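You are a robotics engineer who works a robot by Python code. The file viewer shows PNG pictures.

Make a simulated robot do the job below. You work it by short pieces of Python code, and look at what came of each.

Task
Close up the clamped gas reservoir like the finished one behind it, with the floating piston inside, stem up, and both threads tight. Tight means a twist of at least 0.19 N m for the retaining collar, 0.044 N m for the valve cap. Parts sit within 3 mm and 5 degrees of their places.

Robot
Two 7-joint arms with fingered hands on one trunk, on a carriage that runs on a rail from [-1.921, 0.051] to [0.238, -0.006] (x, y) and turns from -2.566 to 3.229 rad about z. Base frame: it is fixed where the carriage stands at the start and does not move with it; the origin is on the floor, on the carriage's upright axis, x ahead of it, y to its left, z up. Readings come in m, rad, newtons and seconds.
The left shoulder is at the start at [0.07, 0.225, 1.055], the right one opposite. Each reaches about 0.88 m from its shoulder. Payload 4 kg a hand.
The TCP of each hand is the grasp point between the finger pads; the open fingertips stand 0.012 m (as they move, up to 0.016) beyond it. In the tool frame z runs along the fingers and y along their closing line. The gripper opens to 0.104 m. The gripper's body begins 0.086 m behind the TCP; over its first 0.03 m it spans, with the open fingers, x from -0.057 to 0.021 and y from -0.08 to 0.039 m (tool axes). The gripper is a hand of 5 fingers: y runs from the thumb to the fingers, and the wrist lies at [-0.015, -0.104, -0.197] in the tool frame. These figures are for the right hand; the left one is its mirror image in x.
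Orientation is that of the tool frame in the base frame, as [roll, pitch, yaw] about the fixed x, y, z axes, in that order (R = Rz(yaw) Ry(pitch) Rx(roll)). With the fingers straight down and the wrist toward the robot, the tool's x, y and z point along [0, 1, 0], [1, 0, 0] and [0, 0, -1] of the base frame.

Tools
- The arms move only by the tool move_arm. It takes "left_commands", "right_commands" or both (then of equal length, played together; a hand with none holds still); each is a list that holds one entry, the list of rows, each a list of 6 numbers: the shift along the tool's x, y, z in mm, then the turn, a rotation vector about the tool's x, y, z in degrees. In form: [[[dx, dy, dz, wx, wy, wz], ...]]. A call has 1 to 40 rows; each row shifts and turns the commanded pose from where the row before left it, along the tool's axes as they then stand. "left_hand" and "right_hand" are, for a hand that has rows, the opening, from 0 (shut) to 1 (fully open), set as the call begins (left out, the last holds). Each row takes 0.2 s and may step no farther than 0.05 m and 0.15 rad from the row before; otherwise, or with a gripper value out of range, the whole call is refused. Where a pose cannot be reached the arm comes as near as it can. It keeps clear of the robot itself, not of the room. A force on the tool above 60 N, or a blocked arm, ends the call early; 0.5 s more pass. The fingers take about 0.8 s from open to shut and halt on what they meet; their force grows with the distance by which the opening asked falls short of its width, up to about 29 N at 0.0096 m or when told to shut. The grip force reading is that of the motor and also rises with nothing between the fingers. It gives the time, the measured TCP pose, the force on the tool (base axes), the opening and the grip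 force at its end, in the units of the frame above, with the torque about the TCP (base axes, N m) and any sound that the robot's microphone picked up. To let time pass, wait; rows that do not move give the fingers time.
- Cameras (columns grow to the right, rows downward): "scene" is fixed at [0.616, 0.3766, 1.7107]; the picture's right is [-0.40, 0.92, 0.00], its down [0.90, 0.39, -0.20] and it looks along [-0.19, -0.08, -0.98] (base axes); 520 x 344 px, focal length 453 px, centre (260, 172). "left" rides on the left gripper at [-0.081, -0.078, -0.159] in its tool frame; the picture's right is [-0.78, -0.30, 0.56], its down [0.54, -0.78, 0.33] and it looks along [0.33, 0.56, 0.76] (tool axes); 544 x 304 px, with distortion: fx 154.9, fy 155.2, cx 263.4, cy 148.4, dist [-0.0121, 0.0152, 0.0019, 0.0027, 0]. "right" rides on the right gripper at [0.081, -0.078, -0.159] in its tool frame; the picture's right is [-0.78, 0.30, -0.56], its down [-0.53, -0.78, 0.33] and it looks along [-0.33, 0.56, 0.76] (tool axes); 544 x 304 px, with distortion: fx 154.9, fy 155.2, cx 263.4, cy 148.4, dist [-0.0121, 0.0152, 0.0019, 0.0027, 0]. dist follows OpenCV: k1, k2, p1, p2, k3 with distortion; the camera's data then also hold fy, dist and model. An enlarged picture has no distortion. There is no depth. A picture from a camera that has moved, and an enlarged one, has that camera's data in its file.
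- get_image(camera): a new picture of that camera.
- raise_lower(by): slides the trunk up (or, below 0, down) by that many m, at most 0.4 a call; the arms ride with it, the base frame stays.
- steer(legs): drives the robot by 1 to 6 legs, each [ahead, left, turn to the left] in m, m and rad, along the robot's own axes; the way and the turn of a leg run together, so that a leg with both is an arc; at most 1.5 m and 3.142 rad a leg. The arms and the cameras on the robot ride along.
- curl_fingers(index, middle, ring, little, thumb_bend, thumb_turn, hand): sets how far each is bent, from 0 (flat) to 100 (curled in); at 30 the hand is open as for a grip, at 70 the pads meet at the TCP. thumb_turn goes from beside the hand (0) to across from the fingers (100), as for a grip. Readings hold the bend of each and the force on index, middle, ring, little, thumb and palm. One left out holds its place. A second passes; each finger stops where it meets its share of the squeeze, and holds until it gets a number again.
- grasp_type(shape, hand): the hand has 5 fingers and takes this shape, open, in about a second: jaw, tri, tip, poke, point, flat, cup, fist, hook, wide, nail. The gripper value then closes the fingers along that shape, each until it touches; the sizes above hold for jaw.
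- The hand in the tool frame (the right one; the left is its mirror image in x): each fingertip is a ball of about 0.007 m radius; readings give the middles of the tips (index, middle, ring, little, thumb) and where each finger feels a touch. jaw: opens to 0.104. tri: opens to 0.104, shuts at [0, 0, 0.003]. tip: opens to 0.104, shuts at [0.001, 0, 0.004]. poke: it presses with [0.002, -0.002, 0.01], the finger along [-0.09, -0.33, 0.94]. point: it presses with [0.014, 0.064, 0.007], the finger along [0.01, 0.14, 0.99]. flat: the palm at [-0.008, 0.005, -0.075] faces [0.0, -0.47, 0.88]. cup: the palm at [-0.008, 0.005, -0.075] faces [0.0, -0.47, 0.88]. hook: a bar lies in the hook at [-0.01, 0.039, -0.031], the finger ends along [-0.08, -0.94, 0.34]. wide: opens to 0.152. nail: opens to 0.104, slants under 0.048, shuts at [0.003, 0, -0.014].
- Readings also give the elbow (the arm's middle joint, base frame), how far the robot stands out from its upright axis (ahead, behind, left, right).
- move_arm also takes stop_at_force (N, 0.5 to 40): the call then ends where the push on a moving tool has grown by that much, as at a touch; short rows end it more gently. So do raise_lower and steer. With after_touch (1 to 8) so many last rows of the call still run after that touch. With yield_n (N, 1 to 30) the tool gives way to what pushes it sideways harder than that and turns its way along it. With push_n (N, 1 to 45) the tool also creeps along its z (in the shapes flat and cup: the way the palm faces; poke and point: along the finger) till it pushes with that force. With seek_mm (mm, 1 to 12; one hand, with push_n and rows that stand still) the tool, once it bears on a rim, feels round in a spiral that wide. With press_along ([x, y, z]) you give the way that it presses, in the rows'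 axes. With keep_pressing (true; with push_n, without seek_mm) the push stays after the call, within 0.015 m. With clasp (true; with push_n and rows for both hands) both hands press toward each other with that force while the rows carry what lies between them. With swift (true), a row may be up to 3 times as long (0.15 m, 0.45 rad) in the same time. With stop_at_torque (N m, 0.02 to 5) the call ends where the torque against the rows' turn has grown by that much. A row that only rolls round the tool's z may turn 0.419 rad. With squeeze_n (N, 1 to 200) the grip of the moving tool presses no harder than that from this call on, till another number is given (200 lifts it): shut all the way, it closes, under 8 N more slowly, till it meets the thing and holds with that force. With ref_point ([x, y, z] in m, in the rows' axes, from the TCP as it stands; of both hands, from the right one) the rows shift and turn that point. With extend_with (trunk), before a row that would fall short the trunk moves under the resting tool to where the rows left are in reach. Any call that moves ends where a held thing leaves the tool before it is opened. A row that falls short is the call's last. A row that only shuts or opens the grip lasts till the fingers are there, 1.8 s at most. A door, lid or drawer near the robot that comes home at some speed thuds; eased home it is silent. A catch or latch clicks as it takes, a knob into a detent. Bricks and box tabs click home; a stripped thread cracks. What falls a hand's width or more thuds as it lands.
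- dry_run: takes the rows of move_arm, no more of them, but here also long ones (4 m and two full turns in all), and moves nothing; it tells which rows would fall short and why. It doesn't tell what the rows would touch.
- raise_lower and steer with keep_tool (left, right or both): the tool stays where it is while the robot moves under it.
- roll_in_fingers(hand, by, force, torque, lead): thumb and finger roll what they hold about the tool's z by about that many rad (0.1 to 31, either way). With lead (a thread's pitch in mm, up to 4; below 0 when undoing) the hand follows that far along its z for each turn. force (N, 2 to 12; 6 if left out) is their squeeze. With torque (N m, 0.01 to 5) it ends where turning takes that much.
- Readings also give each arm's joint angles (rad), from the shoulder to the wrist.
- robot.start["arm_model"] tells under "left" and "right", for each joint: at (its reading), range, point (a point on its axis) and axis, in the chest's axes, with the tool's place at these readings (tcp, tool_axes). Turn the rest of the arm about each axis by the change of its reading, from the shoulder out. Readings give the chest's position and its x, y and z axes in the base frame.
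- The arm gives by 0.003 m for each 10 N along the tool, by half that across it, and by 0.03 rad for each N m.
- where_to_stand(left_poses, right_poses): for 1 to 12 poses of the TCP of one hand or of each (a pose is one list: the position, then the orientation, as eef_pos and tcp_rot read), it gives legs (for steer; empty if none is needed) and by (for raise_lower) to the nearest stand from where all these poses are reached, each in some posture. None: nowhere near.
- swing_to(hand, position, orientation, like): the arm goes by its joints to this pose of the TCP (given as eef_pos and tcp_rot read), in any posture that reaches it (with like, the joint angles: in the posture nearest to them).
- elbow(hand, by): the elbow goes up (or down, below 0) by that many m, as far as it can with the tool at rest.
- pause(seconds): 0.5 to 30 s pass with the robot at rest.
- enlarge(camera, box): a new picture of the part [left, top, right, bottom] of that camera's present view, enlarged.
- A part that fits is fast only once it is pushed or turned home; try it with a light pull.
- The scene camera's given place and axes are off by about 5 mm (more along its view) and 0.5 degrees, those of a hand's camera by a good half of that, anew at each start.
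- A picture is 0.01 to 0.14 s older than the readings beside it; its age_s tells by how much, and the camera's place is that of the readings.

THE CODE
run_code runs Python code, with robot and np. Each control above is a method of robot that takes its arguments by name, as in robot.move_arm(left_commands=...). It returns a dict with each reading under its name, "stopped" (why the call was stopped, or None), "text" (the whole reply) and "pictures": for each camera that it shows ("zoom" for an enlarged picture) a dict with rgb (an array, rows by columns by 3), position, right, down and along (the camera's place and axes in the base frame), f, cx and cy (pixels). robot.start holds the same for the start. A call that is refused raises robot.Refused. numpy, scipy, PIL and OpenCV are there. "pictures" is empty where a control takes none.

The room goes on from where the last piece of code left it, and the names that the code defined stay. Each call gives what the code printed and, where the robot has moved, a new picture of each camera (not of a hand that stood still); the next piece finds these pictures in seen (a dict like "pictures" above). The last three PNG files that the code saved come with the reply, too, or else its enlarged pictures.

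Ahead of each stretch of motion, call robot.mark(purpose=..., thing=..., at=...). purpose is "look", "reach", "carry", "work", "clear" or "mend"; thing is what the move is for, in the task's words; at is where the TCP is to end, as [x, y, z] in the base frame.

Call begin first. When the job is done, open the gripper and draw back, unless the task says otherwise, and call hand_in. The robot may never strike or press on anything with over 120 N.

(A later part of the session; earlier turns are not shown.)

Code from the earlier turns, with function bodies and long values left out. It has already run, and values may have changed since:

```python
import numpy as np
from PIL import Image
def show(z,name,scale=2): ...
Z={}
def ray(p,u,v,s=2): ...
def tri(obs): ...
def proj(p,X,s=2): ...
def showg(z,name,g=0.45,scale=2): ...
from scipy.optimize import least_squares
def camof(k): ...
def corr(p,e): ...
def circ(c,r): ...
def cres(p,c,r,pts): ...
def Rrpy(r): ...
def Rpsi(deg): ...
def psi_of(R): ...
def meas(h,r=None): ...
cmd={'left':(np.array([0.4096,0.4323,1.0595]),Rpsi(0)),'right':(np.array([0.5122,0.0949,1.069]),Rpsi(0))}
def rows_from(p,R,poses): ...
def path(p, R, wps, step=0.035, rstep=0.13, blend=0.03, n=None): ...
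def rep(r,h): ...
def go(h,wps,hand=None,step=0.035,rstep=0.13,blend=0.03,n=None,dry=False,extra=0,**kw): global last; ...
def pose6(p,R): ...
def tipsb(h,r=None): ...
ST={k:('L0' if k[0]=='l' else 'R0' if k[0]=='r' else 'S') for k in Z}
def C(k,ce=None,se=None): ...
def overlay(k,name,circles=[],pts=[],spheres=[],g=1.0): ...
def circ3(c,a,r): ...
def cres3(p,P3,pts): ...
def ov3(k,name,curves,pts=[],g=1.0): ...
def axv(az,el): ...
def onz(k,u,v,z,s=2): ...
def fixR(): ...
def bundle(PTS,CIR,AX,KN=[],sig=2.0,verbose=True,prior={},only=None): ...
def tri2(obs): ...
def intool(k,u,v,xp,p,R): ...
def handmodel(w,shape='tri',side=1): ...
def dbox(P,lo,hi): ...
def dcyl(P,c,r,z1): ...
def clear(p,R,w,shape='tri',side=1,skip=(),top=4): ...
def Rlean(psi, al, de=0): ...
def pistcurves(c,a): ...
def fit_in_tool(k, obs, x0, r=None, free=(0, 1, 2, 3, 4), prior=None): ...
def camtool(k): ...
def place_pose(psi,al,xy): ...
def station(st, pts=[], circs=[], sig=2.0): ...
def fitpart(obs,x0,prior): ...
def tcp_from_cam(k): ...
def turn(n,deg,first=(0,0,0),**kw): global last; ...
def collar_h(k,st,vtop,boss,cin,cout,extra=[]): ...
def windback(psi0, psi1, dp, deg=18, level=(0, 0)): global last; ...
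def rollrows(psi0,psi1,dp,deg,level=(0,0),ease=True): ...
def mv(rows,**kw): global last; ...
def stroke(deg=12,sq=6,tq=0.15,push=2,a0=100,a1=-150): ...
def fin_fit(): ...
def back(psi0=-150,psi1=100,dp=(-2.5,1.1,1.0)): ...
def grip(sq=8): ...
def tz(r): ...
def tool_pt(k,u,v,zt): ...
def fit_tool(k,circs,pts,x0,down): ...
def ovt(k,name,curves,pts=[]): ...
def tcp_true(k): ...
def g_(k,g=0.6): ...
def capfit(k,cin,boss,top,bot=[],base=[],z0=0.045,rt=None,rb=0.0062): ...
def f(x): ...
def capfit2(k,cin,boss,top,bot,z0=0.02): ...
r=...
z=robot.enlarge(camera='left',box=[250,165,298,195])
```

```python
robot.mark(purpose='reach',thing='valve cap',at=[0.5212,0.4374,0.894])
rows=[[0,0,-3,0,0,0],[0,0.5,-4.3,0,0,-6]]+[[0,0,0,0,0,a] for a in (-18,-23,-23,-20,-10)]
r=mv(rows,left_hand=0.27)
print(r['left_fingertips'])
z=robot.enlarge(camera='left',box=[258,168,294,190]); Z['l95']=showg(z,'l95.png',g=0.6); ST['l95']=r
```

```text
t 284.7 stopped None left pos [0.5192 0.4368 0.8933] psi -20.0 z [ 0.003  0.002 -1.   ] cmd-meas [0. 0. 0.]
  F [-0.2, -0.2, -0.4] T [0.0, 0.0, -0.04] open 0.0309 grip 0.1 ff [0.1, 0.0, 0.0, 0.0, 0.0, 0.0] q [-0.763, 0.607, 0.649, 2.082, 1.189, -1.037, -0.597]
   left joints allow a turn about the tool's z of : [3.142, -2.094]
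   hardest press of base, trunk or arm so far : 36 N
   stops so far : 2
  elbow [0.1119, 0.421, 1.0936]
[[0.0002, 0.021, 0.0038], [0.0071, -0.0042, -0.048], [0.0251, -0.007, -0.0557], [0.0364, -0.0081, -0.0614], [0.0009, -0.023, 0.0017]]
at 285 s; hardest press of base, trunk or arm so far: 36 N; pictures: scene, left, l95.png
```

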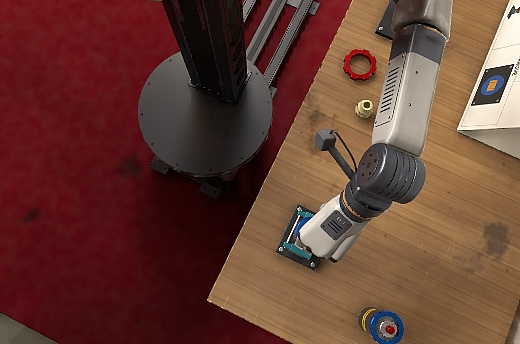

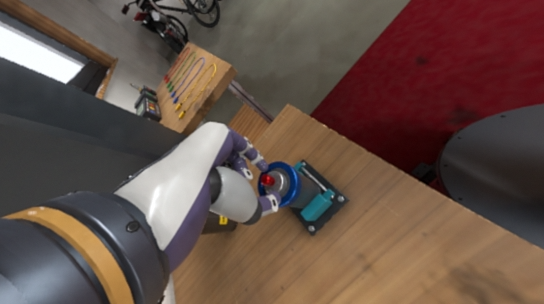

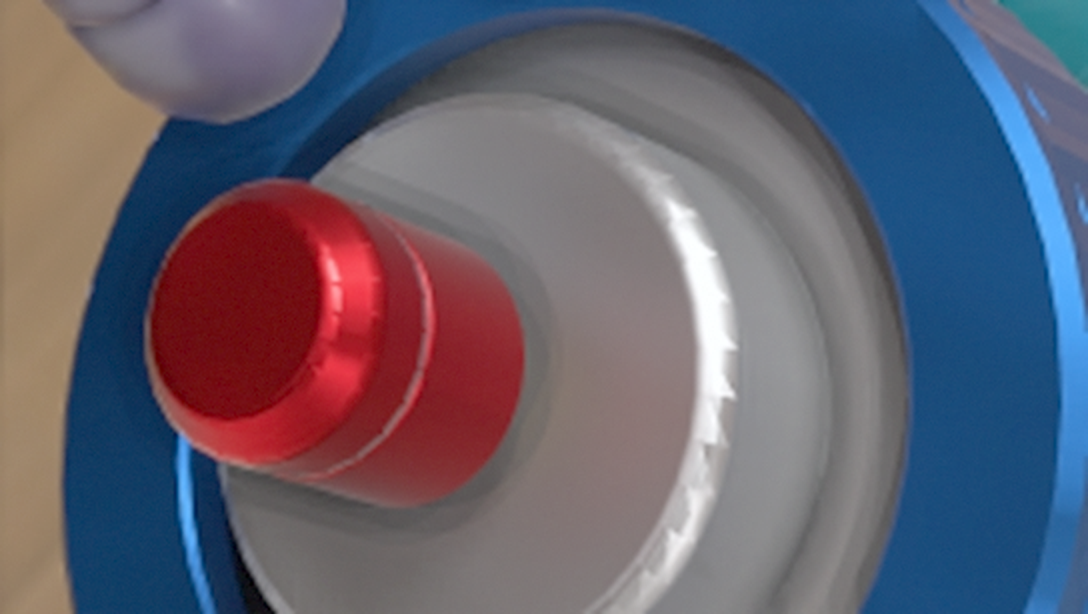

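```python
robot.mark(purpose='work',thing='valve cap',at=[0.5212,0.4368,0.8935])
r=mv([[0.5,2.1,0,0,0,0]]+[[0]*6]*6,left_hand=0.0,squeeze_n=6)
print(r['left_fingertips'])
z=robot.enlarge(camera='left',box=[258,168,294,190]); Z['l96']=showg(z,'l96.png',g=0.6); ST['l96']=r
```

```text
t 286.6 stopped None left pos [0.5204 0.4355 0.8939] psi -20.3 z [ 0.005  0.    -1.   ] cmd-meas [0. 0. 0.]
  F [0.1, -0.5, 0.1] T [-0.02, 0.0, 0.0] open 0.0068 grip 5.6 ff [6.3, 0.0, 0.0, 0.0, 5.3, 0.0] q [-0.759, 0.611, 0.646, 2.082, 1.187, -1.038, -0.593]
   left_mean force : [0.58, -0.44, 0.21]
   left_touch : [[0.0001, 0.0052, 0.0042], None, None, None, [0.0001, -0.0076, 0.0025]]
   right_mean force : [-0.04, 0.11, -0.11]
   left joints allow a turn about the tool's z of : [3.142, -2.094]
   hardest press of base, trunk or arm so far : 36 N
   stops so far : 2
  elbow [0.1114, 0.4231, 1.0949]
[[-0.0013, 0.01, 0.0049], [0.0086, -0.0025, -0.053], [0.0239, -0.007, -0.0595], [0.0346, -0.0082, -0.0659], [0.0005, -0.0138, 0.0029]]
at 287 s; hardest press of base, trunk or arm so far: 36 N; pictures: scene, left, l96.png
```

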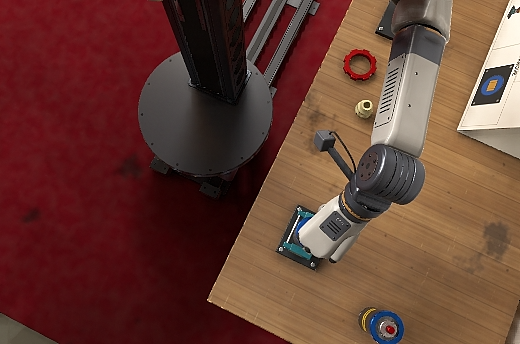

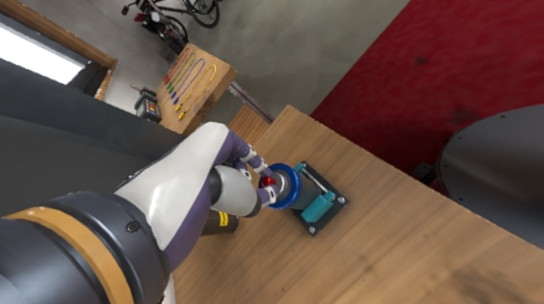

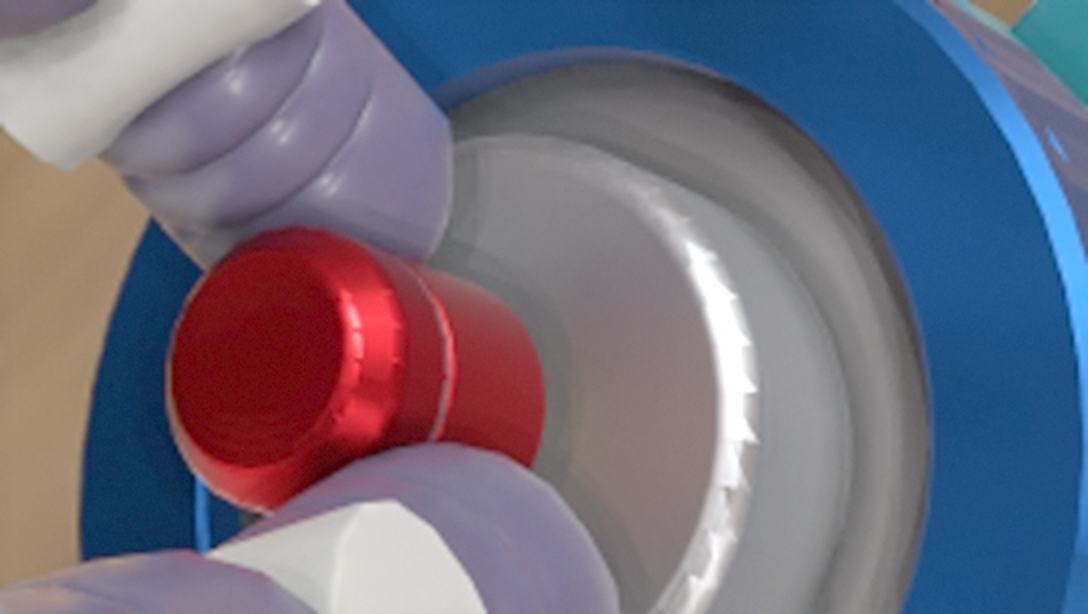

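```python
robot.mark(purpose='work',thing='valve cap',at=[0.5204,0.436,0.8935])
r=robot.roll_in_fingers(hand='left',by=5,force=10,torque=0.06,lead=0.8);last=r;cmd['left']=meas('left');rep(r,'left');print(r['text'][-350:])
print(r['left_fingertips'])
z=robot.enlarge(camera='left',box=[258,168,294,190]); Z['l97']=showg(z,'l97.png',g=0.6); ST['l97']=r
```

```text
t 309.1 stopped None left pos [0.5209 0.4363 0.8928] psi -20.3 z [ 0.005  0.    -1.   ] cmd-meas [0. 0. 0.]
  F [0.3, 0.5, -0.1] T [-0.01, 0.0, -0.03] open 0.0173 grip 0.2 ff [0.0, 0.0, 0.0, 0.1, 0.0, 0.0] q [-0.757, 0.611, 0.642, 2.08, 1.185, -1.037, -0.595]
   hardest press of base, trunk or arm so far : 36 N
   stops so far : 2
   fingers rolled : 4.974
   strokes : 11
566]
trunk travel left (down, up): [-0.797, 0.143]
robot x, y, heading: [0.2168, -0.0089, -0.005]
stands out: [0.588, 2.361, 0.546, 0.288]
chest position: [0.2172, -0.0063, 1.3022]
chest axes: [[1.0, -0.0014, 0.0], [0.0014, 1.0, 0.0], [0.0, 0.0, 1.0]]
hardest press of base, trunk or arm so far: 36 N
stops so far: 2
fingers rolled: 4.974
strokes: 11
[[-0.0007, 0.0143, 0.0044], [0.0071, -0.001, -0.0446], [0.0243, -0.007, -0.053], [0.0354, -0.008, -0.0604], [-0.0004, -0.0182, 0.0036]]
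at 309 s; hardest press of base, trunk or arm so far: 36 N; pictures: scene, left, l97.png
```

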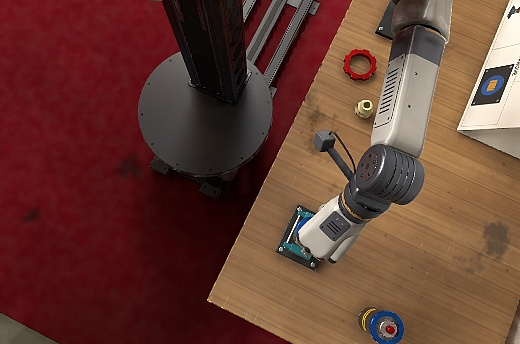

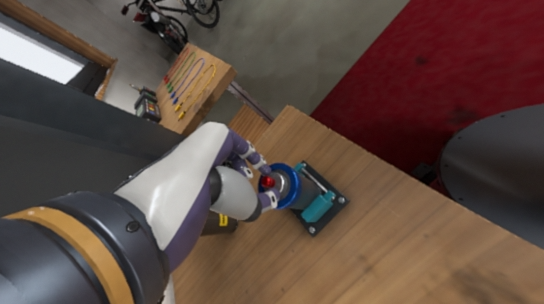

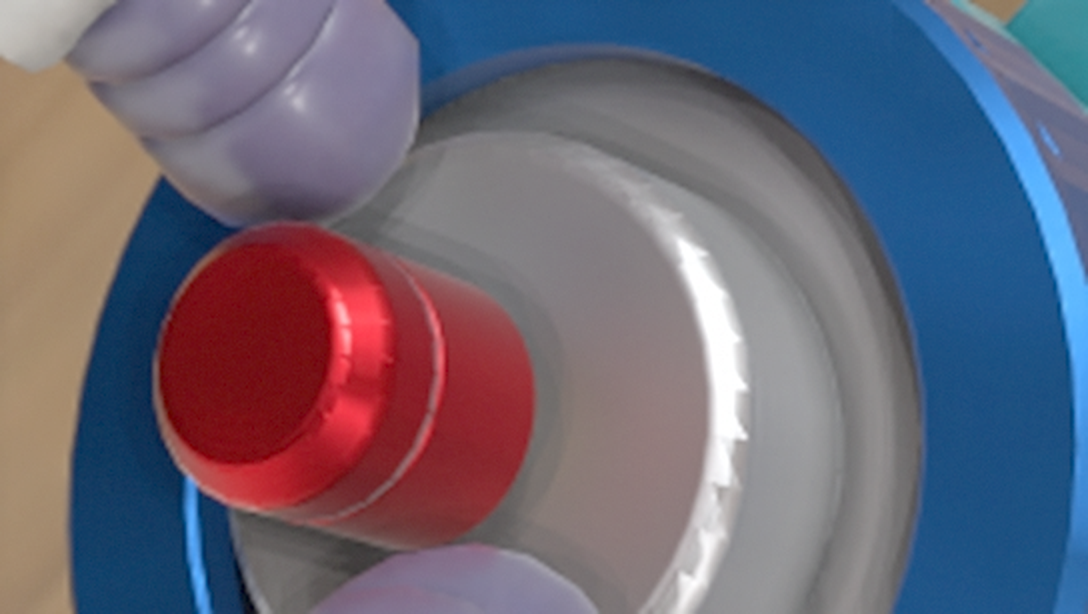

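```python
import cv2
def crop(k,cx,cy,w=70,h=100,s=4):
    a=Z[k]['rgb'].astype(np.float32)
    c=cv2.getRectSubPix(a,(w,h),(cx/2,cy/2))
    c=255*(np.clip(c,0,255)/255)**0.8
    return cv2.resize(c,None,fx=s,fy=s,interpolation=cv2.INTER_CUBIC).clip(0,255).astype(np.uint8)
row1=np.hstack([crop('l91',289+105,345),crop('l95',236+105,308),crop('l96',256+105,356),crop('l97',246+105,352)])
row2=np.hstack([crop('l91',780,400),crop('l95',714,358),crop('l96',736,402),crop('l97',726,398)])
Image.fromarray(np.vstack([row1,row2])).save('cmp.png')
```

```text
at 309 s; hardest press of base, trunk or arm so far: 36 N; pictures: cmp.png
```

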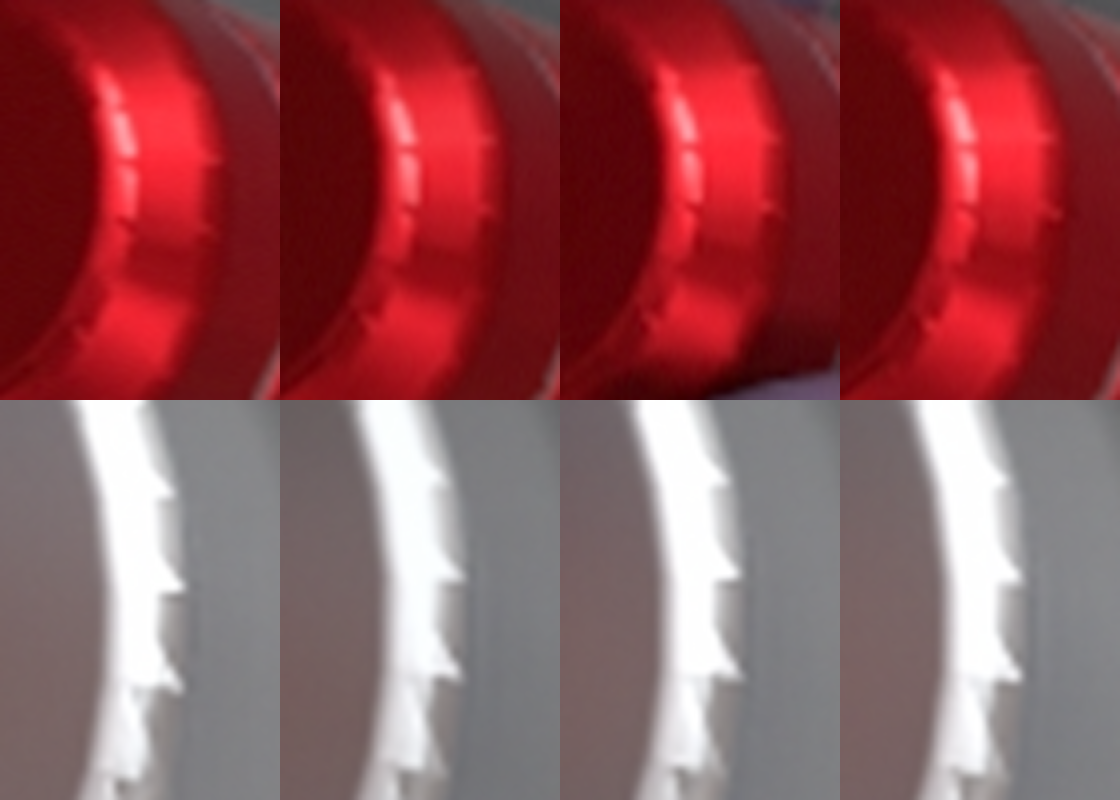

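```python
def tz(n):
    global last
    T=[];F=[]
    for i in range(n):
        q=robot.pause(seconds=0.5);last=q;T.append(q['left_wrist_torque']);F.append(q['left_ft_force'])
        if q.get('heard'): print('heard',q['heard'])
    T=np.array(T);F=np.array(F);print('Tz',T[:,2],'mean',T.mean(0).round(3),'se',(T[:,2].std(ddof=1)/np.sqrt(n)).round(3),'F',F.mean(0).round(2));return T
robot.mark(purpose='work',thing='valve cap',at=[0.5209,0.4363,0.8928])
r=mv([[0]*6]*3,left_hand=0.0,squeeze_n=12)
print(r['left_fingertips'])
t_=r.get('left_touch');ff=r['left_finger forces']
if t_ and t_[0] and t_[4] and min(ff[0],ff[4])>5 and not r.get('heard'):
    c=(np.array(t_[0])+np.array(t_[4]))/2
    r=mv([[0,0,0.01,0,0,2.5]]*16,stop_at_torque=0.06,ref_point=[float(c[0]),float(c[1]),0.0])
    print(r['left_fingertips'])
    z=robot.enlarge(camera='left',box=[258,168,294,190]); Z['l98']=showg(z,'l98.png',g=0.6); ST['l98']=r
    T1=tz(8);print(last['left_fingertips'],last['left_finger forces'])
```

```text
t 310.6 stopped None left pos [0.5211 0.4362 0.8925] psi -20.3 z [ 0.005  0.    -1.   ] cmd-meas [0. 0. 0.]
  F [0.5, 0.0, 0.2] T [-0.02, -0.01, 0.01] open 0.0073 grip 12.1 ff [11.3, 0.0, 0.0, 0.1, 10.6, 0.1] q [-0.756, 0.611, 0.642, 2.08, 1.185, -1.037, -0.595]
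   left_mean force : [0.54, -0.48, 0.18]
   left_touch : [[-0.0008, 0.0052, 0.0039], None, None, None, [0.0001, -0.0079, 0.0035]]
   right_mean force : [0.02, -0.2, 0.07]
   left joints allow a turn about the tool's z of : [3.142, -2.094]
   hardest press of base, trunk or arm so far : 36 N
   stops so far : 2
  elbow [0.1134, 0.4243, 1.0944]
[[-0.0024, 0.0092, 0.0037], [0.0092, -0.0032, -0.0556], [0.0241, -0.007, -0.0621], [0.0361, -0.0068, -0.0688], [0.0, -0.0127, 0.0031]]
t 314.8 stopped None left pos [0.5192 0.4324 0.8926] psi -60.6 z [ 0.01   0.001 -1.   ] cmd-meas [0. 0. 0.]
  F [-5.3, -1.5, 0.6] T [-0.02, 0.02, 0.04] open 0.0058 grip 12.3 ff [10.6, 0.0, 0.0, 0.1, 12.5, 0.1] q [-0.677, 0.852, 0.546, 1.866, 1.597, -1.267, -1.288]
   left_touch : [[-0.0003, 0.0045, 0.0037], None, None, None, [-0.0002, -0.0087, 0.0032]]
   left joints allow a turn about the tool's z of : [2.443, -2.967]
   hardest press of base, trunk or arm so far : 36 N
   stops so far : 2
  elbow [0.1656, 0.4845, 1.1227]
[[-0.0007, 0.0081, 0.0037], [0.0075, -0.0023, -0.0588], [0.0252, -0.0036, -0.0657], [0.0376, -0.0047, -0.0697], [-0.0017, -0.0136, 0.0034]]
Tz [0.03 0.03 0.02 0.03 0.05 0.09 0.06 0.07] mean [-0.02   0.01   0.048] se 0.009 F [-5.15 -2.25 -0.02]
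[[-0.0007, 0.0081, 0.0037], [0.0075, -0.0023, -0.0588], [0.0252, -0.0036, -0.0657], [0.0376, -0.0047, -0.0697], [-0.0004, -0.0129, 0.0028]] [10.7, 0.0, 0.0, 0.1, 13.2, 0.0]
at 319 s; hardest press of base, trunk or arm so far: 36 N; pictures: scene, left, l98.png
```

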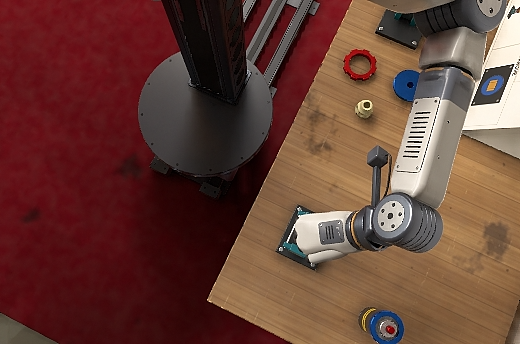

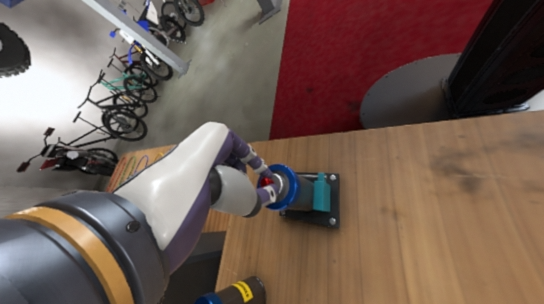

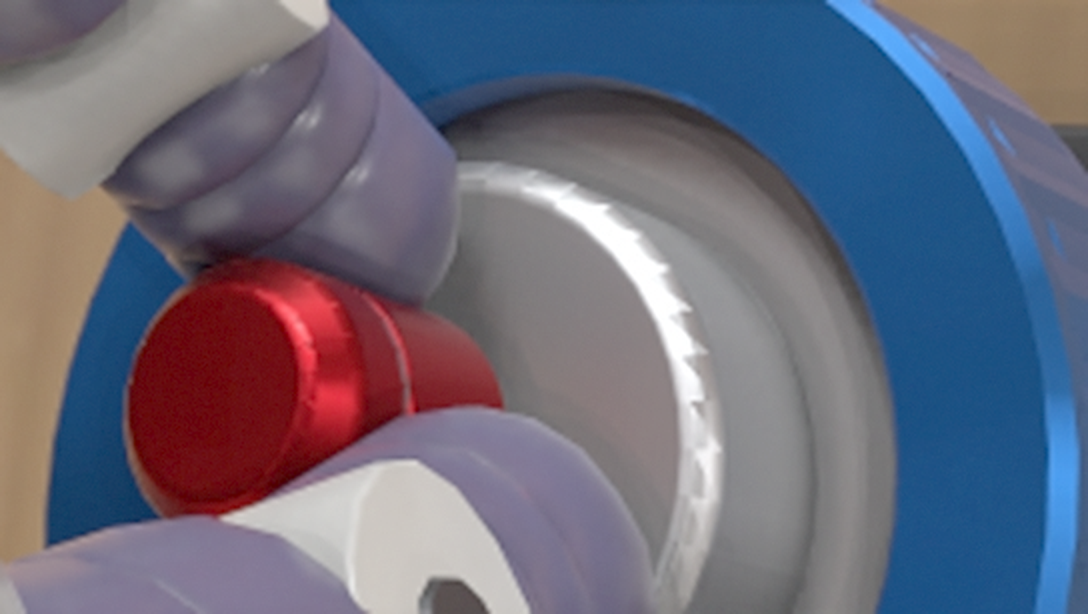

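```python
def avgzoom(box,n=4):
    zs=[robot.enlarge(camera='left',box=box)['pictures']['zoom'] for _ in range(n)]
    p=dict(zs[0]);p['rgb']=np.mean([q['rgb'] for q in zs],0).round().astype(np.uint8);return p
Z['l99']=avgzoom([258,168,294,190])
a=crop('l99',214+90,398-40,w=130,h=130,s=4); b=crop('l99',660,330,w=130,h=200,s=3)
a2=crop('l97',246+90,352-40,w=130,h=130,s=4)
Image.fromarray(np.hstack([a2,a])).save('cmp.png')
Image.fromarray(np.hstack([crop('l97',690,330,w=130,h=280,s=3),crop('l99',660,330,w=130,h=280,s=3)])).save('cmp2.png')
```

```text
at 319 s; hardest press of base, trunk or arm so far: 36 N; pictures: cmp.png, cmp2.png
```

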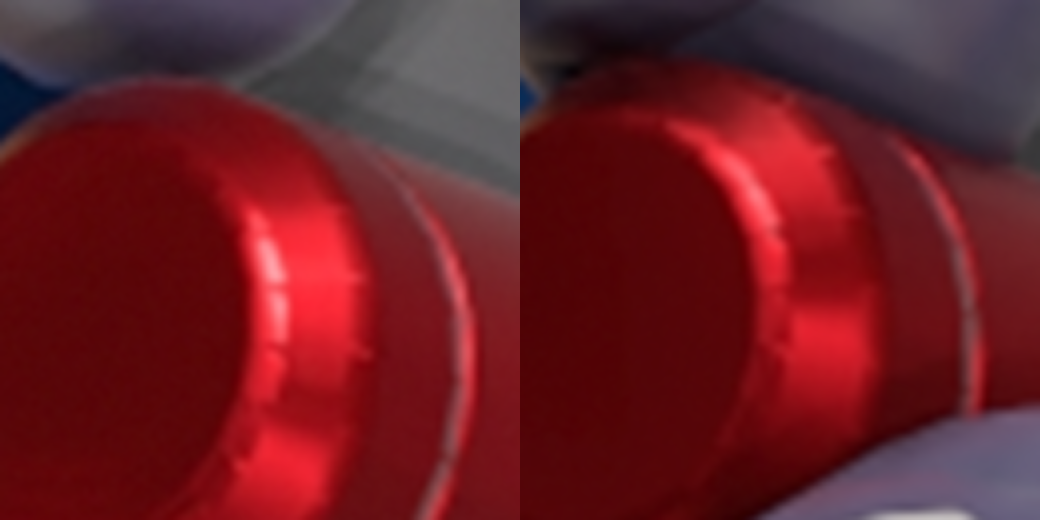

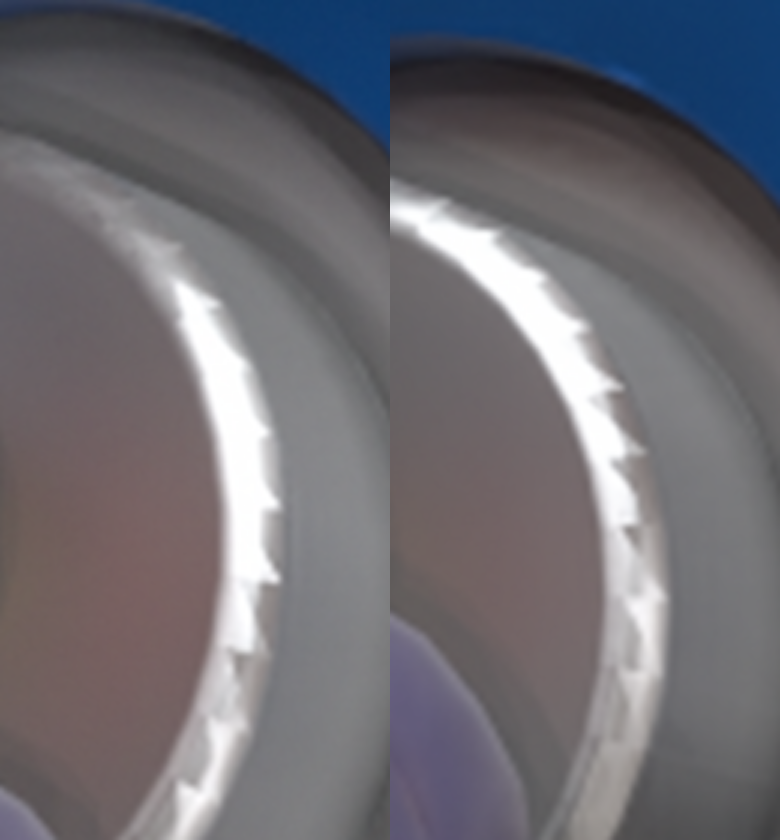

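```python
def az(k,c,zt,P,psi):
    out=[]
    for u,v in P:
        X=tool_pt(k,u,v,zt);d=X[:2]-c[:2];out.append((np.degrees(np.arctan2(d[1],d[0])),np.hypot(*d)*1e3))
    o=np.array(out);print(k,'tool az',o[:,0].round(1),'world az (cw)',((o[:,0]-psi)%360).round(1),'r',o[:,1].round(1))
def cm(P,cx,cy,w,h,s,off=0): return [(cx+2*((u-off)/s-w/2),cy+2*(v/s-h/2)) for u,v in P]
def cfit(k,P,r,z0):
    cam=camtool(k);s=least_squares(lambda x:cres(cam,[x[0],x[1],z0],x[2],P),[0,0,r],x_scale=.001);print(k,(s.x*1e3).round(2),np.sqrt((s.fun**2).mean()).round(2));return s.x
ct97=cfit('l97',[(160,365),(180,292),(226,248),(272,241),(312,275),(330,340),(315,402),(277,447),(232,463),(183,432)],0.0048,-0.0035)
ct99=cfit('l99',[(130,410),(150,338),(195,293),(240,286),(282,320),(299,385),(284,447),(246,493),(200,508),(152,477)],0.0048,-0.0035)
az('l97',ct97,-0.002,cm([(340,210),(358,280),(366,353)],336,312,130,130,4),-20.3)
az('l99',ct99,-0.002,cm([(795,99),(830,153),(856,212)],304,358,130,130,4,520),-60.6)
az('l97',ct97,-0.0033,cm([(283,285),(280,348),(243,462)],336,312,130,130,4),-20.3)
az('l99',ct99,-0.0033,cm([(780,232),(780,350)],304,358,130,130,4,520),-60.6)
az('l97',ct97,0.017,cm([(181,247),(220,305),(250,370),(270,435),(280,507),(279,580)],690,330,130,280,3),-20.3)
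az('l99',ct99,0.017,cm([(446,203),(502,234),(548,279),(590,328),(623,389),(645,453)],660,330,130,280,3,390),-60.6)
```

```text
l97 [ 0.49 -3.47  4.86] 3.19
l99 [ 2.71 -4.63  4.85] 3.11
l97 tool az [ 179.6 -165.7 -151.6] world az (cw) [199.9 214.6 228.7] r [6.7 6.7 6.9]
l99 tool az [151.2 165.4 179.4] world az (cw) [211.8 226.  240. ] r [6.8 6.5 6.5]
l97 tool az [-164.9 -150.  -122. ] world az (cw) [215.4 230.3 258.3] r [5.5 5.4 5.5]
l99 tool az [-179.9 -149.1] world az (cw) [240.7 271.5] r [5.1 4.9]
l97 tool az [ 164.4  173.8 -176.9 -168.4 -159.5 -150.9] world az (cw) [184.7 194.1 203.4 211.9 220.8 229.4] r [15.  15.  15.1 15.1 15.2 15.2]
l99 tool az [ 140.5  149.8  158.9  167.7  176.8 -174.5] world az (cw) [201.1 210.4 219.5 228.3 237.4 246.1] r [15.1 15.2 15.  15.1 15.1 15. ]
at 319 s; hardest press of base, trunk or arm so far: 36 N; pictures: none, as the robot has not moved
```

```python
robot.mark(purpose='work',thing='valve cap',at=[0.5208,0.4345,0.893])
r=mv([[0,0,0,0,0,0],[1.6,-0.9,-0.4,0,0,0],[0]*6],left_hand=0.18)
print(r['left_fingertips'])
z=robot.enlarge(camera='left',box=[258,168,294,190]); Z['l100']=showg(z,'l100.png',g=0.6); ST['l100']=r
T0=tz(6)
```

```text
t 321.2 stopped None left pos [0.5219 0.4369 0.8929] psi -60.6 z [ 0.006  0.    -1.   ] cmd-meas [0. 0. 0.]
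  F [-0.2, 0.7, 0.5] T [0.02, 0.0, -0.02] open 0.0172 grip 0.2 ff [0.1, 0.1, 0.0, 0.1, 0.0, 0.0] q [-0.67, 0.857, 0.545, 1.857, 1.6, -1.269, -1.29]
   left joints allow a turn about the tool's z of : [2.443, -2.967]
   heard : pop
   hardest press of base, trunk or arm so far : 36 N
   stops so far : 2
  elbow [0.1681, 0.4867, 1.1258]
[[-0.0003, 0.0165, 0.0037], [0.0099, -0.0034, -0.047], [0.0252, -0.0069, -0.0559], [0.0375, -0.0076, -0.0619], [-0.0002, -0.017, 0.0037]]
Tz [ 0.01  0.    0.04 -0.03  0.04  0.01] mean [0.015 0.022 0.012] se 0.011 F [-0.05 -0.23 -0.08]
at 324 s; hardest press of base, trunk or arm so far: 36 N; pictures: scene, left, l100.png
```

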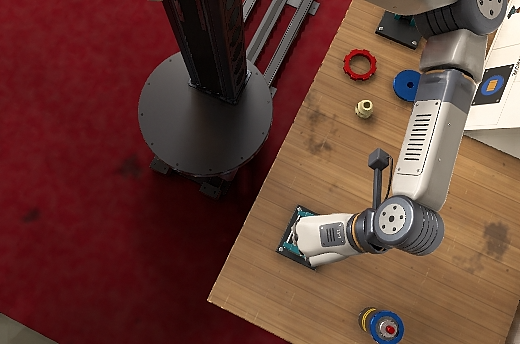

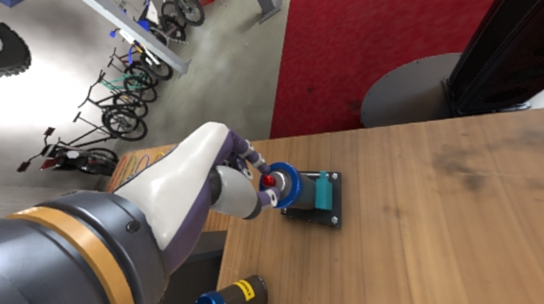

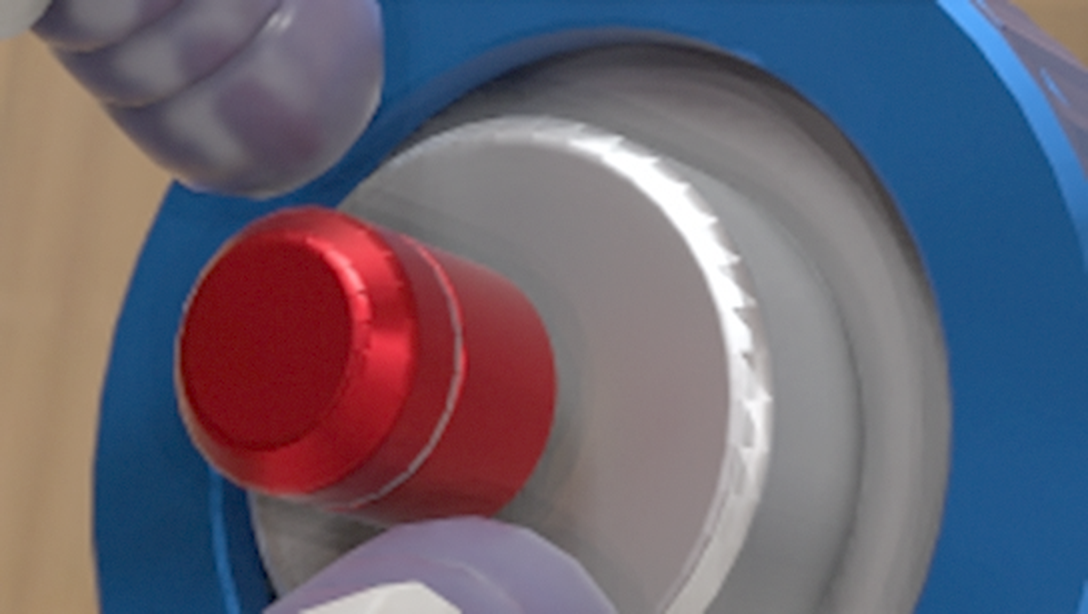

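```python
robot.mark(purpose='mend',thing='valve cap',at=[0.5195,0.4372,0.8935])
r=mv([[0,0,-5,0,0,0],[-0.9,-1,-12,0,0,0],[-0.9,-0.9,-7,0,0,0]],left_hand=0.25)
r=robot.grasp_type(shape='tri',hand='left');last=r;print(r['left_fingertips'],r['left_ft_force'],r.get('heard'))
r=mv([[0,0,3,0,0,0],[0,0,7,0,0,0],[0,0,7,0,0,0],[0,0,4.5,0,0,0],[0,0,2,0,0,0]],left_hand=0.2)
print(r['left_fingertips'])
z=robot.enlarge(camera='left',box=[258,168,294,190]); Z['l101']=showg(z,'l101.png',g=0.6); ST['l101']=r
```

```text
t 325.3 stopped None left pos [0.5189 0.4372 0.9171] psi -60.6 z [ 0.006 -0.001 -1.   ] cmd-meas [0. 0. 0.]
  F [-0.4, 0.1, 0.1] T [0.0, 0.0, 0.03] open 0.0227 grip 0.1 ff [0.0, 0.1, 0.0, 0.0, 0.0, 0.1] q [-0.705, 0.866, 0.621, 1.904, 1.625, -1.311, -1.253]
   left joints allow a turn about the tool's z of : [2.618, -3.316]
   hardest press of base, trunk or arm so far : 36 N
   stops so far : 2
  elbow [0.1604, 0.4843, 1.1271]
[[-0.0084, 0.0575, 0.0037], [0.0105, 0.0529, 0.0042], [0.0252, -0.0069, -0.0559], [0.0375, -0.0076, -0.0619], [0.0, -0.0578, 0.0012]] [-0.2, 0.3, -0.6] None
t 327.7 stopped None left pos [0.5192 0.4373 0.8934] psi -60.6 z [ 0.006  0.    -1.   ] cmd-meas [0. 0. 0.]
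  F [-1.0, -0.1, -0.1] T [-0.04, 0.02, 0.01] open 0.0224 grip 0.0 ff [0.0, 0.1, 0.0, 0.0, 0.1, 0.0] q [-0.675, 0.852, 0.555, 1.859, 1.6, -1.276, -1.293]
   left joints allow a turn about the tool's z of : [2.443, -2.967]
   hardest press of base, trunk or arm so far : 36 N
   stops so far : 2
  elbow [0.1654, 0.4823, 1.1213]
[[-0.0081, 0.0181, 0.0037], [0.0094, 0.0167, 0.0039], [0.0252, -0.0069, -0.0559], [0.0375, -0.0076, -0.0619], [0.0, -0.0189, 0.0031]]
at 328 s; hardest press of base, trunk or arm so far: 36 N; pictures: scene, left, l101.png
```

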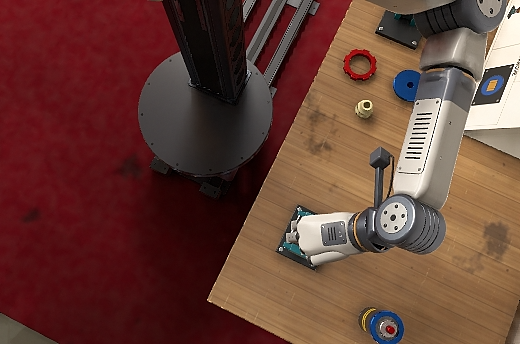

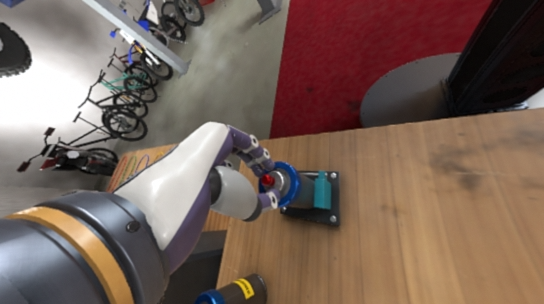

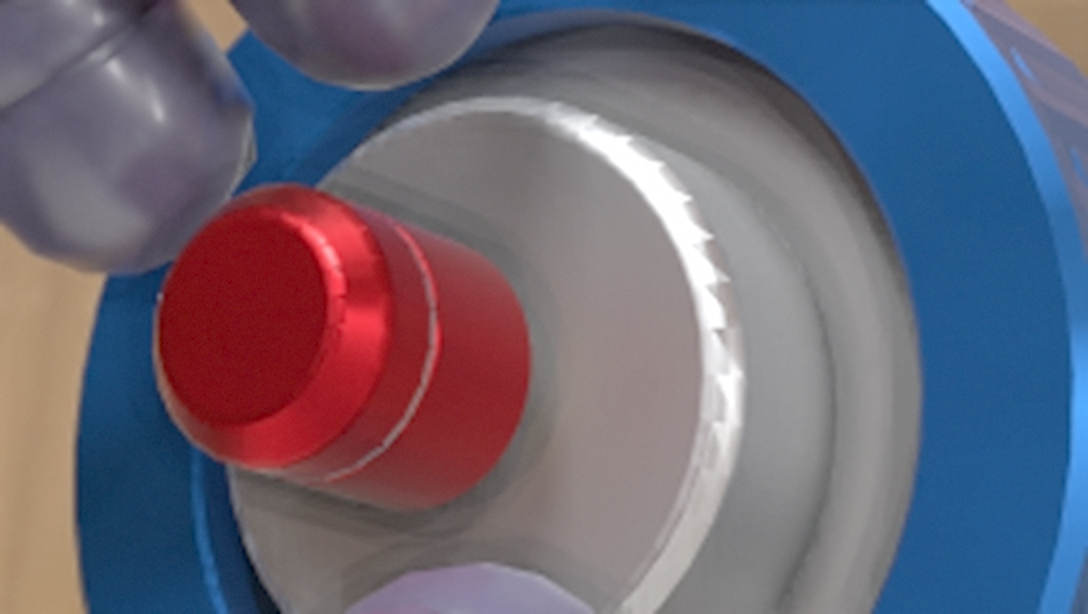

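```python
robot.mark(purpose='mend',thing='end cap',at=[0.5185,0.4369,0.8925])
r=mv([[-0.8,0,-0.5,0,0,0]]+[[0]*6]*4,left_hand=0.0,squeeze_n=20)
print(r['left_fingertips'])
ff=r['left_finger forces']
if ff[4]>10 and min(ff[0],ff[1])>3:
    r=mv([[0,0,0.8,0,0,0]]*4+[[0]*6]*2,stop_at_force=9)
    print(r['left_fingertips'])
z=robot.enlarge(camera='left',box=[258,168,294,190]); Z['l102']=showg(z,'l102.png',g=0.6); ST['l102']=r
```

```text
t 330.2 stopped None left pos [0.5194 0.438  0.8929] psi -60.6 z [ 0.006 -0.001 -1.   ] cmd-meas [0. 0. 0.]
  F [-0.8, 0.2, 0.0] T [-0.04, -0.02, 0.04] open 0.0045 grip 13.7 ff [5.2, 8.3, 0.0, 0.0, 11.8, 0.0] q [-0.681, 0.848, 0.559, 1.862, 1.6, -1.278, -1.295]
   left_mean force : [-0.03, 0.19, -0.19]
   left_touch : [[-0.0047, 0.004, 0.0028], [0.0067, 0.0063, 0.0036], None, None, [0.0001, -0.0042, 0.0017]]
   right_mean force : [-0.13, 0.03, 0.21]
   left joints allow a turn about the tool's z of : [2.443, -2.967]
   hardest press of base, trunk or arm so far : 36 N
   stops so far : 2
  elbow [0.1664, 0.4809, 1.1234]
[[-0.0086, 0.0059, 0.0039], [0.0093, 0.0088, 0.0039], [0.0247, -0.0057, -0.0647], [0.0375, -0.0056, -0.0699], [-0.0005, -0.0112, 0.0016]]
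t 332.4 stopped None left pos [0.5194 0.4368 0.892 ] psi -60.6 z [ 0.006 -0.001 -1.   ] cmd-meas [0. 0. 0.]
  F [-0.7, 0.1, 2.6] T [-0.05, -0.03, 0.02] open 0.0049 grip 20.2 ff [7.2, 9.3, 0.0, 0.0, 13.9, 0.0] q [-0.677, 0.848, 0.553, 1.859, 1.6, -1.276, -1.297]
   left_mean force : [-0.22, 0.56, 1.41]
   left_touch : [[-0.005, 0.004, 0.0032], [0.0059, 0.0053, 0.0041], None, None, [0.0005, -0.0051, 0.0017]]
   right_mean force : [0.15, 0.21, -0.22]
   left joints allow a turn about the tool's z of : [2.443, -2.793]
   hardest press of base, trunk or arm so far : 36 N
   stops so far : 2
  elbow [0.1626, 0.4798, 1.1227]
[[-0.0086, 0.0059, 0.0039], [0.0086, 0.0076, 0.0044], [0.0247, -0.0057, -0.0647], [0.0369, -0.0054, -0.0693], [-0.0003, -0.0103, 0.0024]]
at 332 s; hardest press of base, trunk or arm so far: 36 N; pictures: scene, left, l102.png
```

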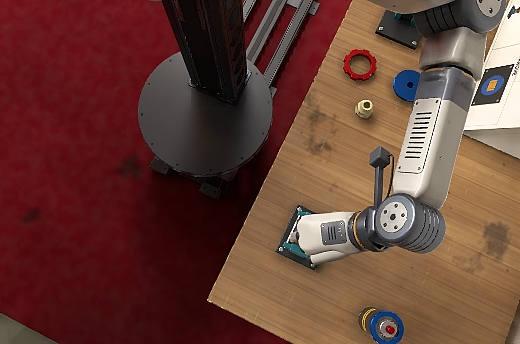

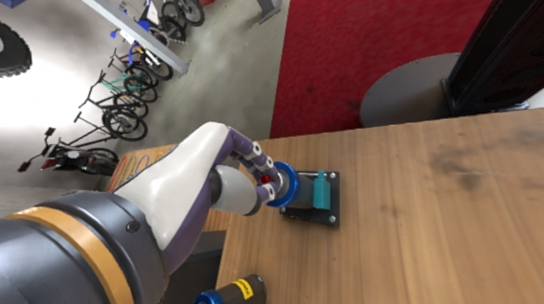

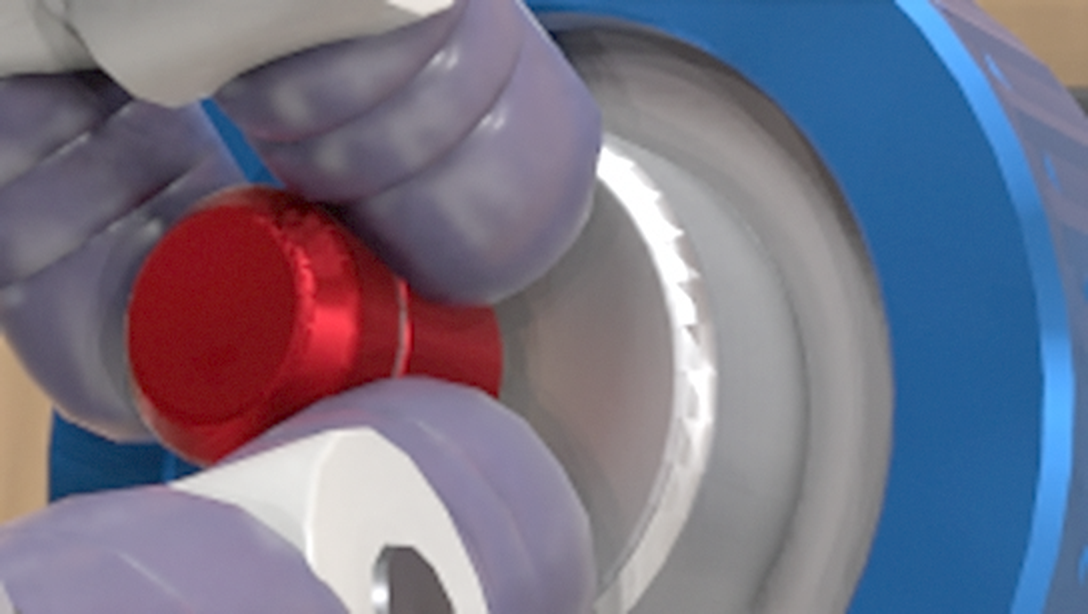

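```python
r=mv([[0,0,0.7,0,0,0]]*3+[[0]*6]*3,stop_at_force=8)
print(r['left_fingertips'])
z=robot.enlarge(camera='left',box=[258,168,294,190]); Z['l103']=showg(z,'l103.png',g=0.6); ST['l103']=r
```

```text
t 333.8 stopped None left pos [0.5188 0.4353 0.8922] psi -60.6 z [ 0.009 -0.    -1.   ] cmd-meas [0. 0. 0.]
  F [-1.6, 0.2, 4.9] T [-0.04, -0.04, -0.03] open 0.0026 grip 20.0 ff [10.7, 14.9, 0.0, 0.0, 18.8, 0.0] q [-0.677, 0.848, 0.552, 1.859, 1.599, -1.274, -1.297]
   left_mean force : [-1.5, 0.29, 4.39]
   left_touch : [[-0.005, 0.0037, 0.0032], [0.0056, 0.0051, 0.0044], None, None, [0.0004, -0.006, 0.002]]
   right_mean force : [-0.12, 0.04, 0.11]
   left joints allow a turn about the tool's z of : [2.443, -2.793]
   hardest press of base, trunk or arm so far : 36 N
   stops so far : 2
  elbow [0.1626, 0.4798, 1.1227]
[[-0.0076, 0.0047, 0.0036], [0.008, 0.0095, 0.0033], [0.0252, -0.0045, -0.0668], [0.0369, -0.0054, -0.0693], [0.0004, -0.011, 0.0028]]
at 334 s; hardest press of base, trunk or arm so far: 36 N; pictures: scene, l103.png
```

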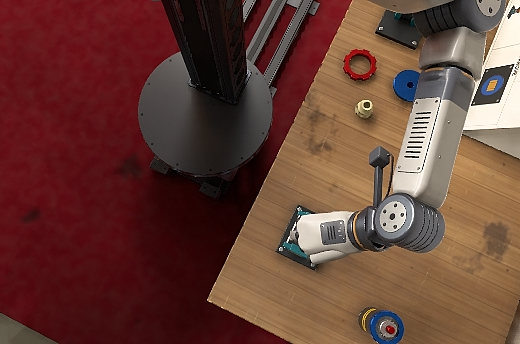

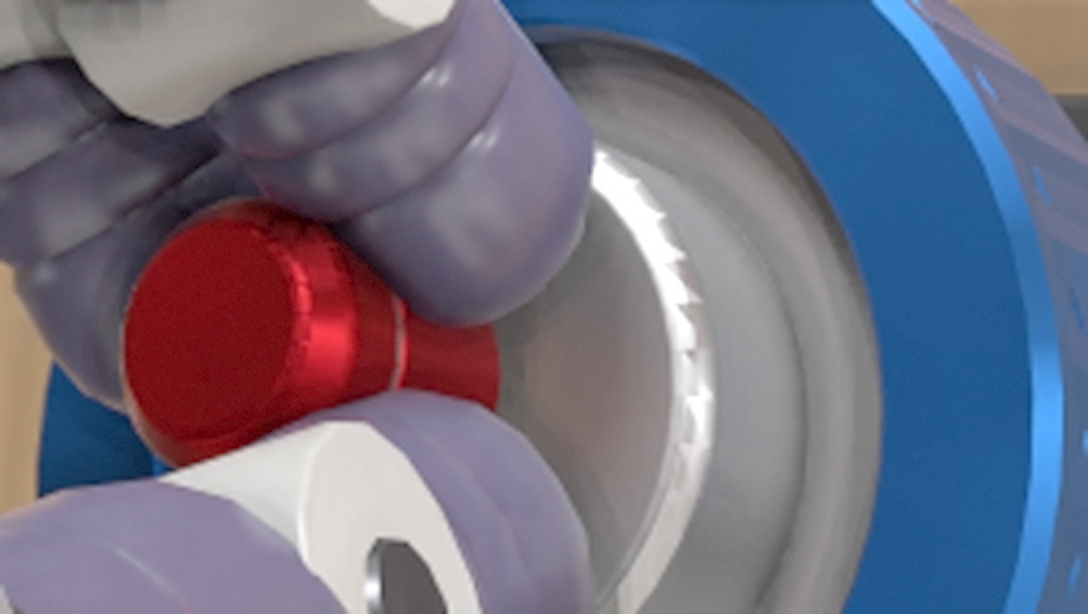

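```python
r=mv([[-0.15,-0.1,0.9,0,0,0]]*3+[[0]*6]*3,stop_at_force=8)
print(r['left_fingertips'])
z=robot.enlarge(camera='left',box=[258,168,294,190]); Z['l104']=showg(z,'l104.png',g=0.6); ST['l104']=r
```

```text
t 335.2 stopped None left pos [0.519  0.4365 0.8905] psi -60.7 z [ 0.008 -0.004 -1.   ] cmd-meas [0. 0. 0.]
  F [0.1, 0.2, 9.8] T [-0.02, -0.05, 0.04] open 0.0031 grip 20.4 ff [10.3, 17.2, 0.1, 0.0, 19.8, 0.0] q [-0.675, 0.845, 0.552, 1.855, 1.599, -1.272, -1.302]
   left_mean force : [-0.48, 0.86, 9.95]
   left_touch : [[-0.0049, 0.0033, 0.0039], [0.005, 0.0062, 0.0042], None, None, [0.0002, -0.0061, 0.0019]]
   right_mean force : [0.19, 0.02, 0.09]
   left joints allow a turn about the tool's z of : [2.443, -2.618]
   hardest press of base, trunk or arm so far : 36 N
   stops so far : 2
  elbow [0.1647, 0.4777, 1.1237]
[[-0.0086, 0.0052, 0.003], [0.008, 0.0095, 0.0033], [0.0252, -0.0045, -0.0668], [0.0369, -0.0054, -0.0693], [-0.0002, -0.0099, 0.0021]]
at 335 s; hardest press of base, trunk or arm so far: 36 N; pictures: scene, l104.png
```

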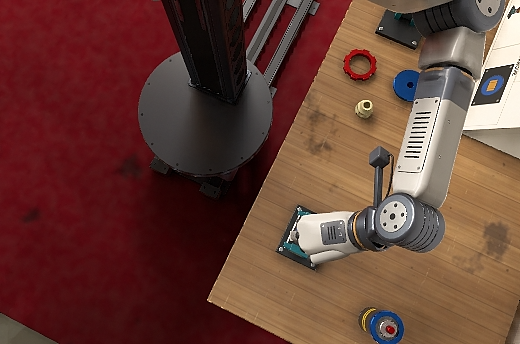

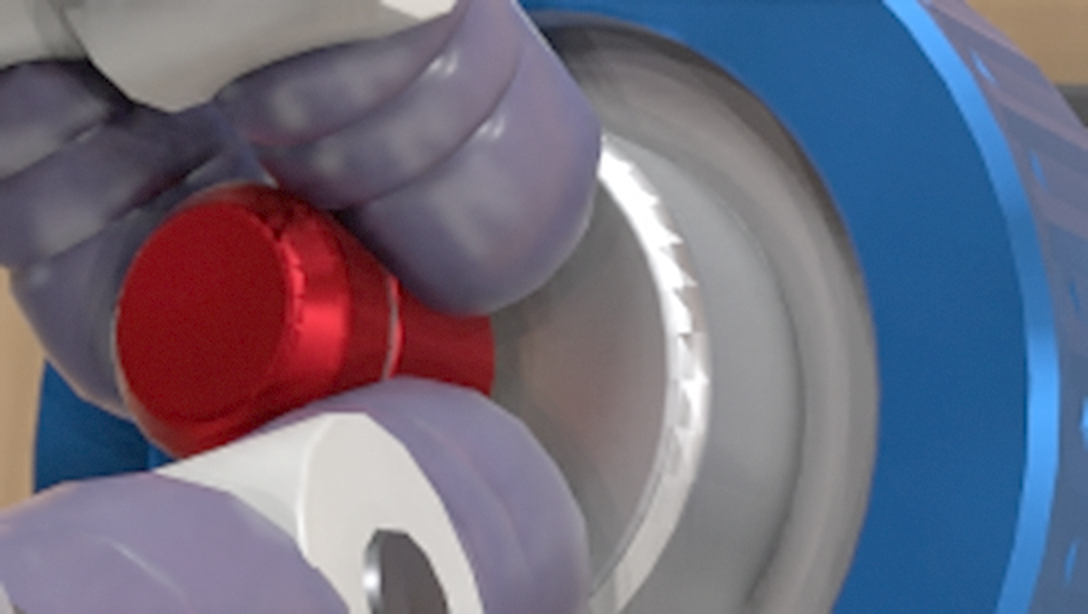

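```python
robot.mark(purpose='work',thing='valve cap',at=[0.519,0.4365,0.8905])
r=mv([[0,0,0,0,0,1.5]]*16,stop_at_torque=0.065,ref_point=[0.0002,0.0005,0.0])
print(r['left_fingertips'])
z=robot.enlarge(camera='left',box=[258,168,294,190]); Z['l105']=showg(z,'l105.png',g=0.6); ST['l105']=r; print(z['text'])
T1=tz(10);print(last['left_fingertips'],last['left_finger forces'],last.get('left_touch'))
```

```text
t 338.9 stopped None left pos [0.5198 0.437  0.8899] psi -84.6 z [ 0.005  0.004 -1.   ] cmd-meas [0. 0. 0.]
  F [0.1, 4.0, 8.4] T [-0.04, 0.06, 0.05] open 0.0044 grip 20.0 ff [15.7, 14.2, 0.1, 0.0, 19.5, 0.0] q [-0.548, 0.983, 0.391, 1.745, 1.688, -1.445, -1.623]
   left_touch : [[-0.0059, 0.0056, 0.0058], [0.0064, 0.0033, 0.0033], None, None, [-0.0019, -0.0046, 0.0015]]
   left joints allow a turn about the tool's z of : [2.094, -3.142]
   heard : snap
   hardest press of base, trunk or arm so far : 36 N
   stops so far : 2
  elbow [0.2101, 0.5081, 1.1359]
[[-0.0098, 0.005, 0.0027], [0.011, 0.0035, 0.0022], [0.0252, -0.0045, -0.0668], [0.0369, -0.0054, -0.0693], [-0.0044, -0.0084, 0.0012]]
13.09 times; it has an f, cx and cy of its own
Tz [0.03 0.   0.04 0.02 0.01 0.04 0.01 0.03 0.05 0.05] mean [-0.075  0.034  0.028] se 0.006 F [1.56 2.94 9.27]
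[[-0.0098, 0.005, 0.0027], [0.011, 0.0035, 0.0022], [0.0252, -0.0045, -0.0668], [0.0369, -0.0054, -0.0693], [-0.0044, -0.0084, 0.0012]] [15.6, 14.9, 0.0, 0.0, 19.2, 0.1] [[-0.0061, 0.0051, 0.0063], [0.0069, 0.0034, 0.0019], None, None, [-0.0026, -0.0036, 0.0019]]
at 344 s; hardest press of base, trunk or arm so far: 36 N; pictures: scene, left, l105.png
```

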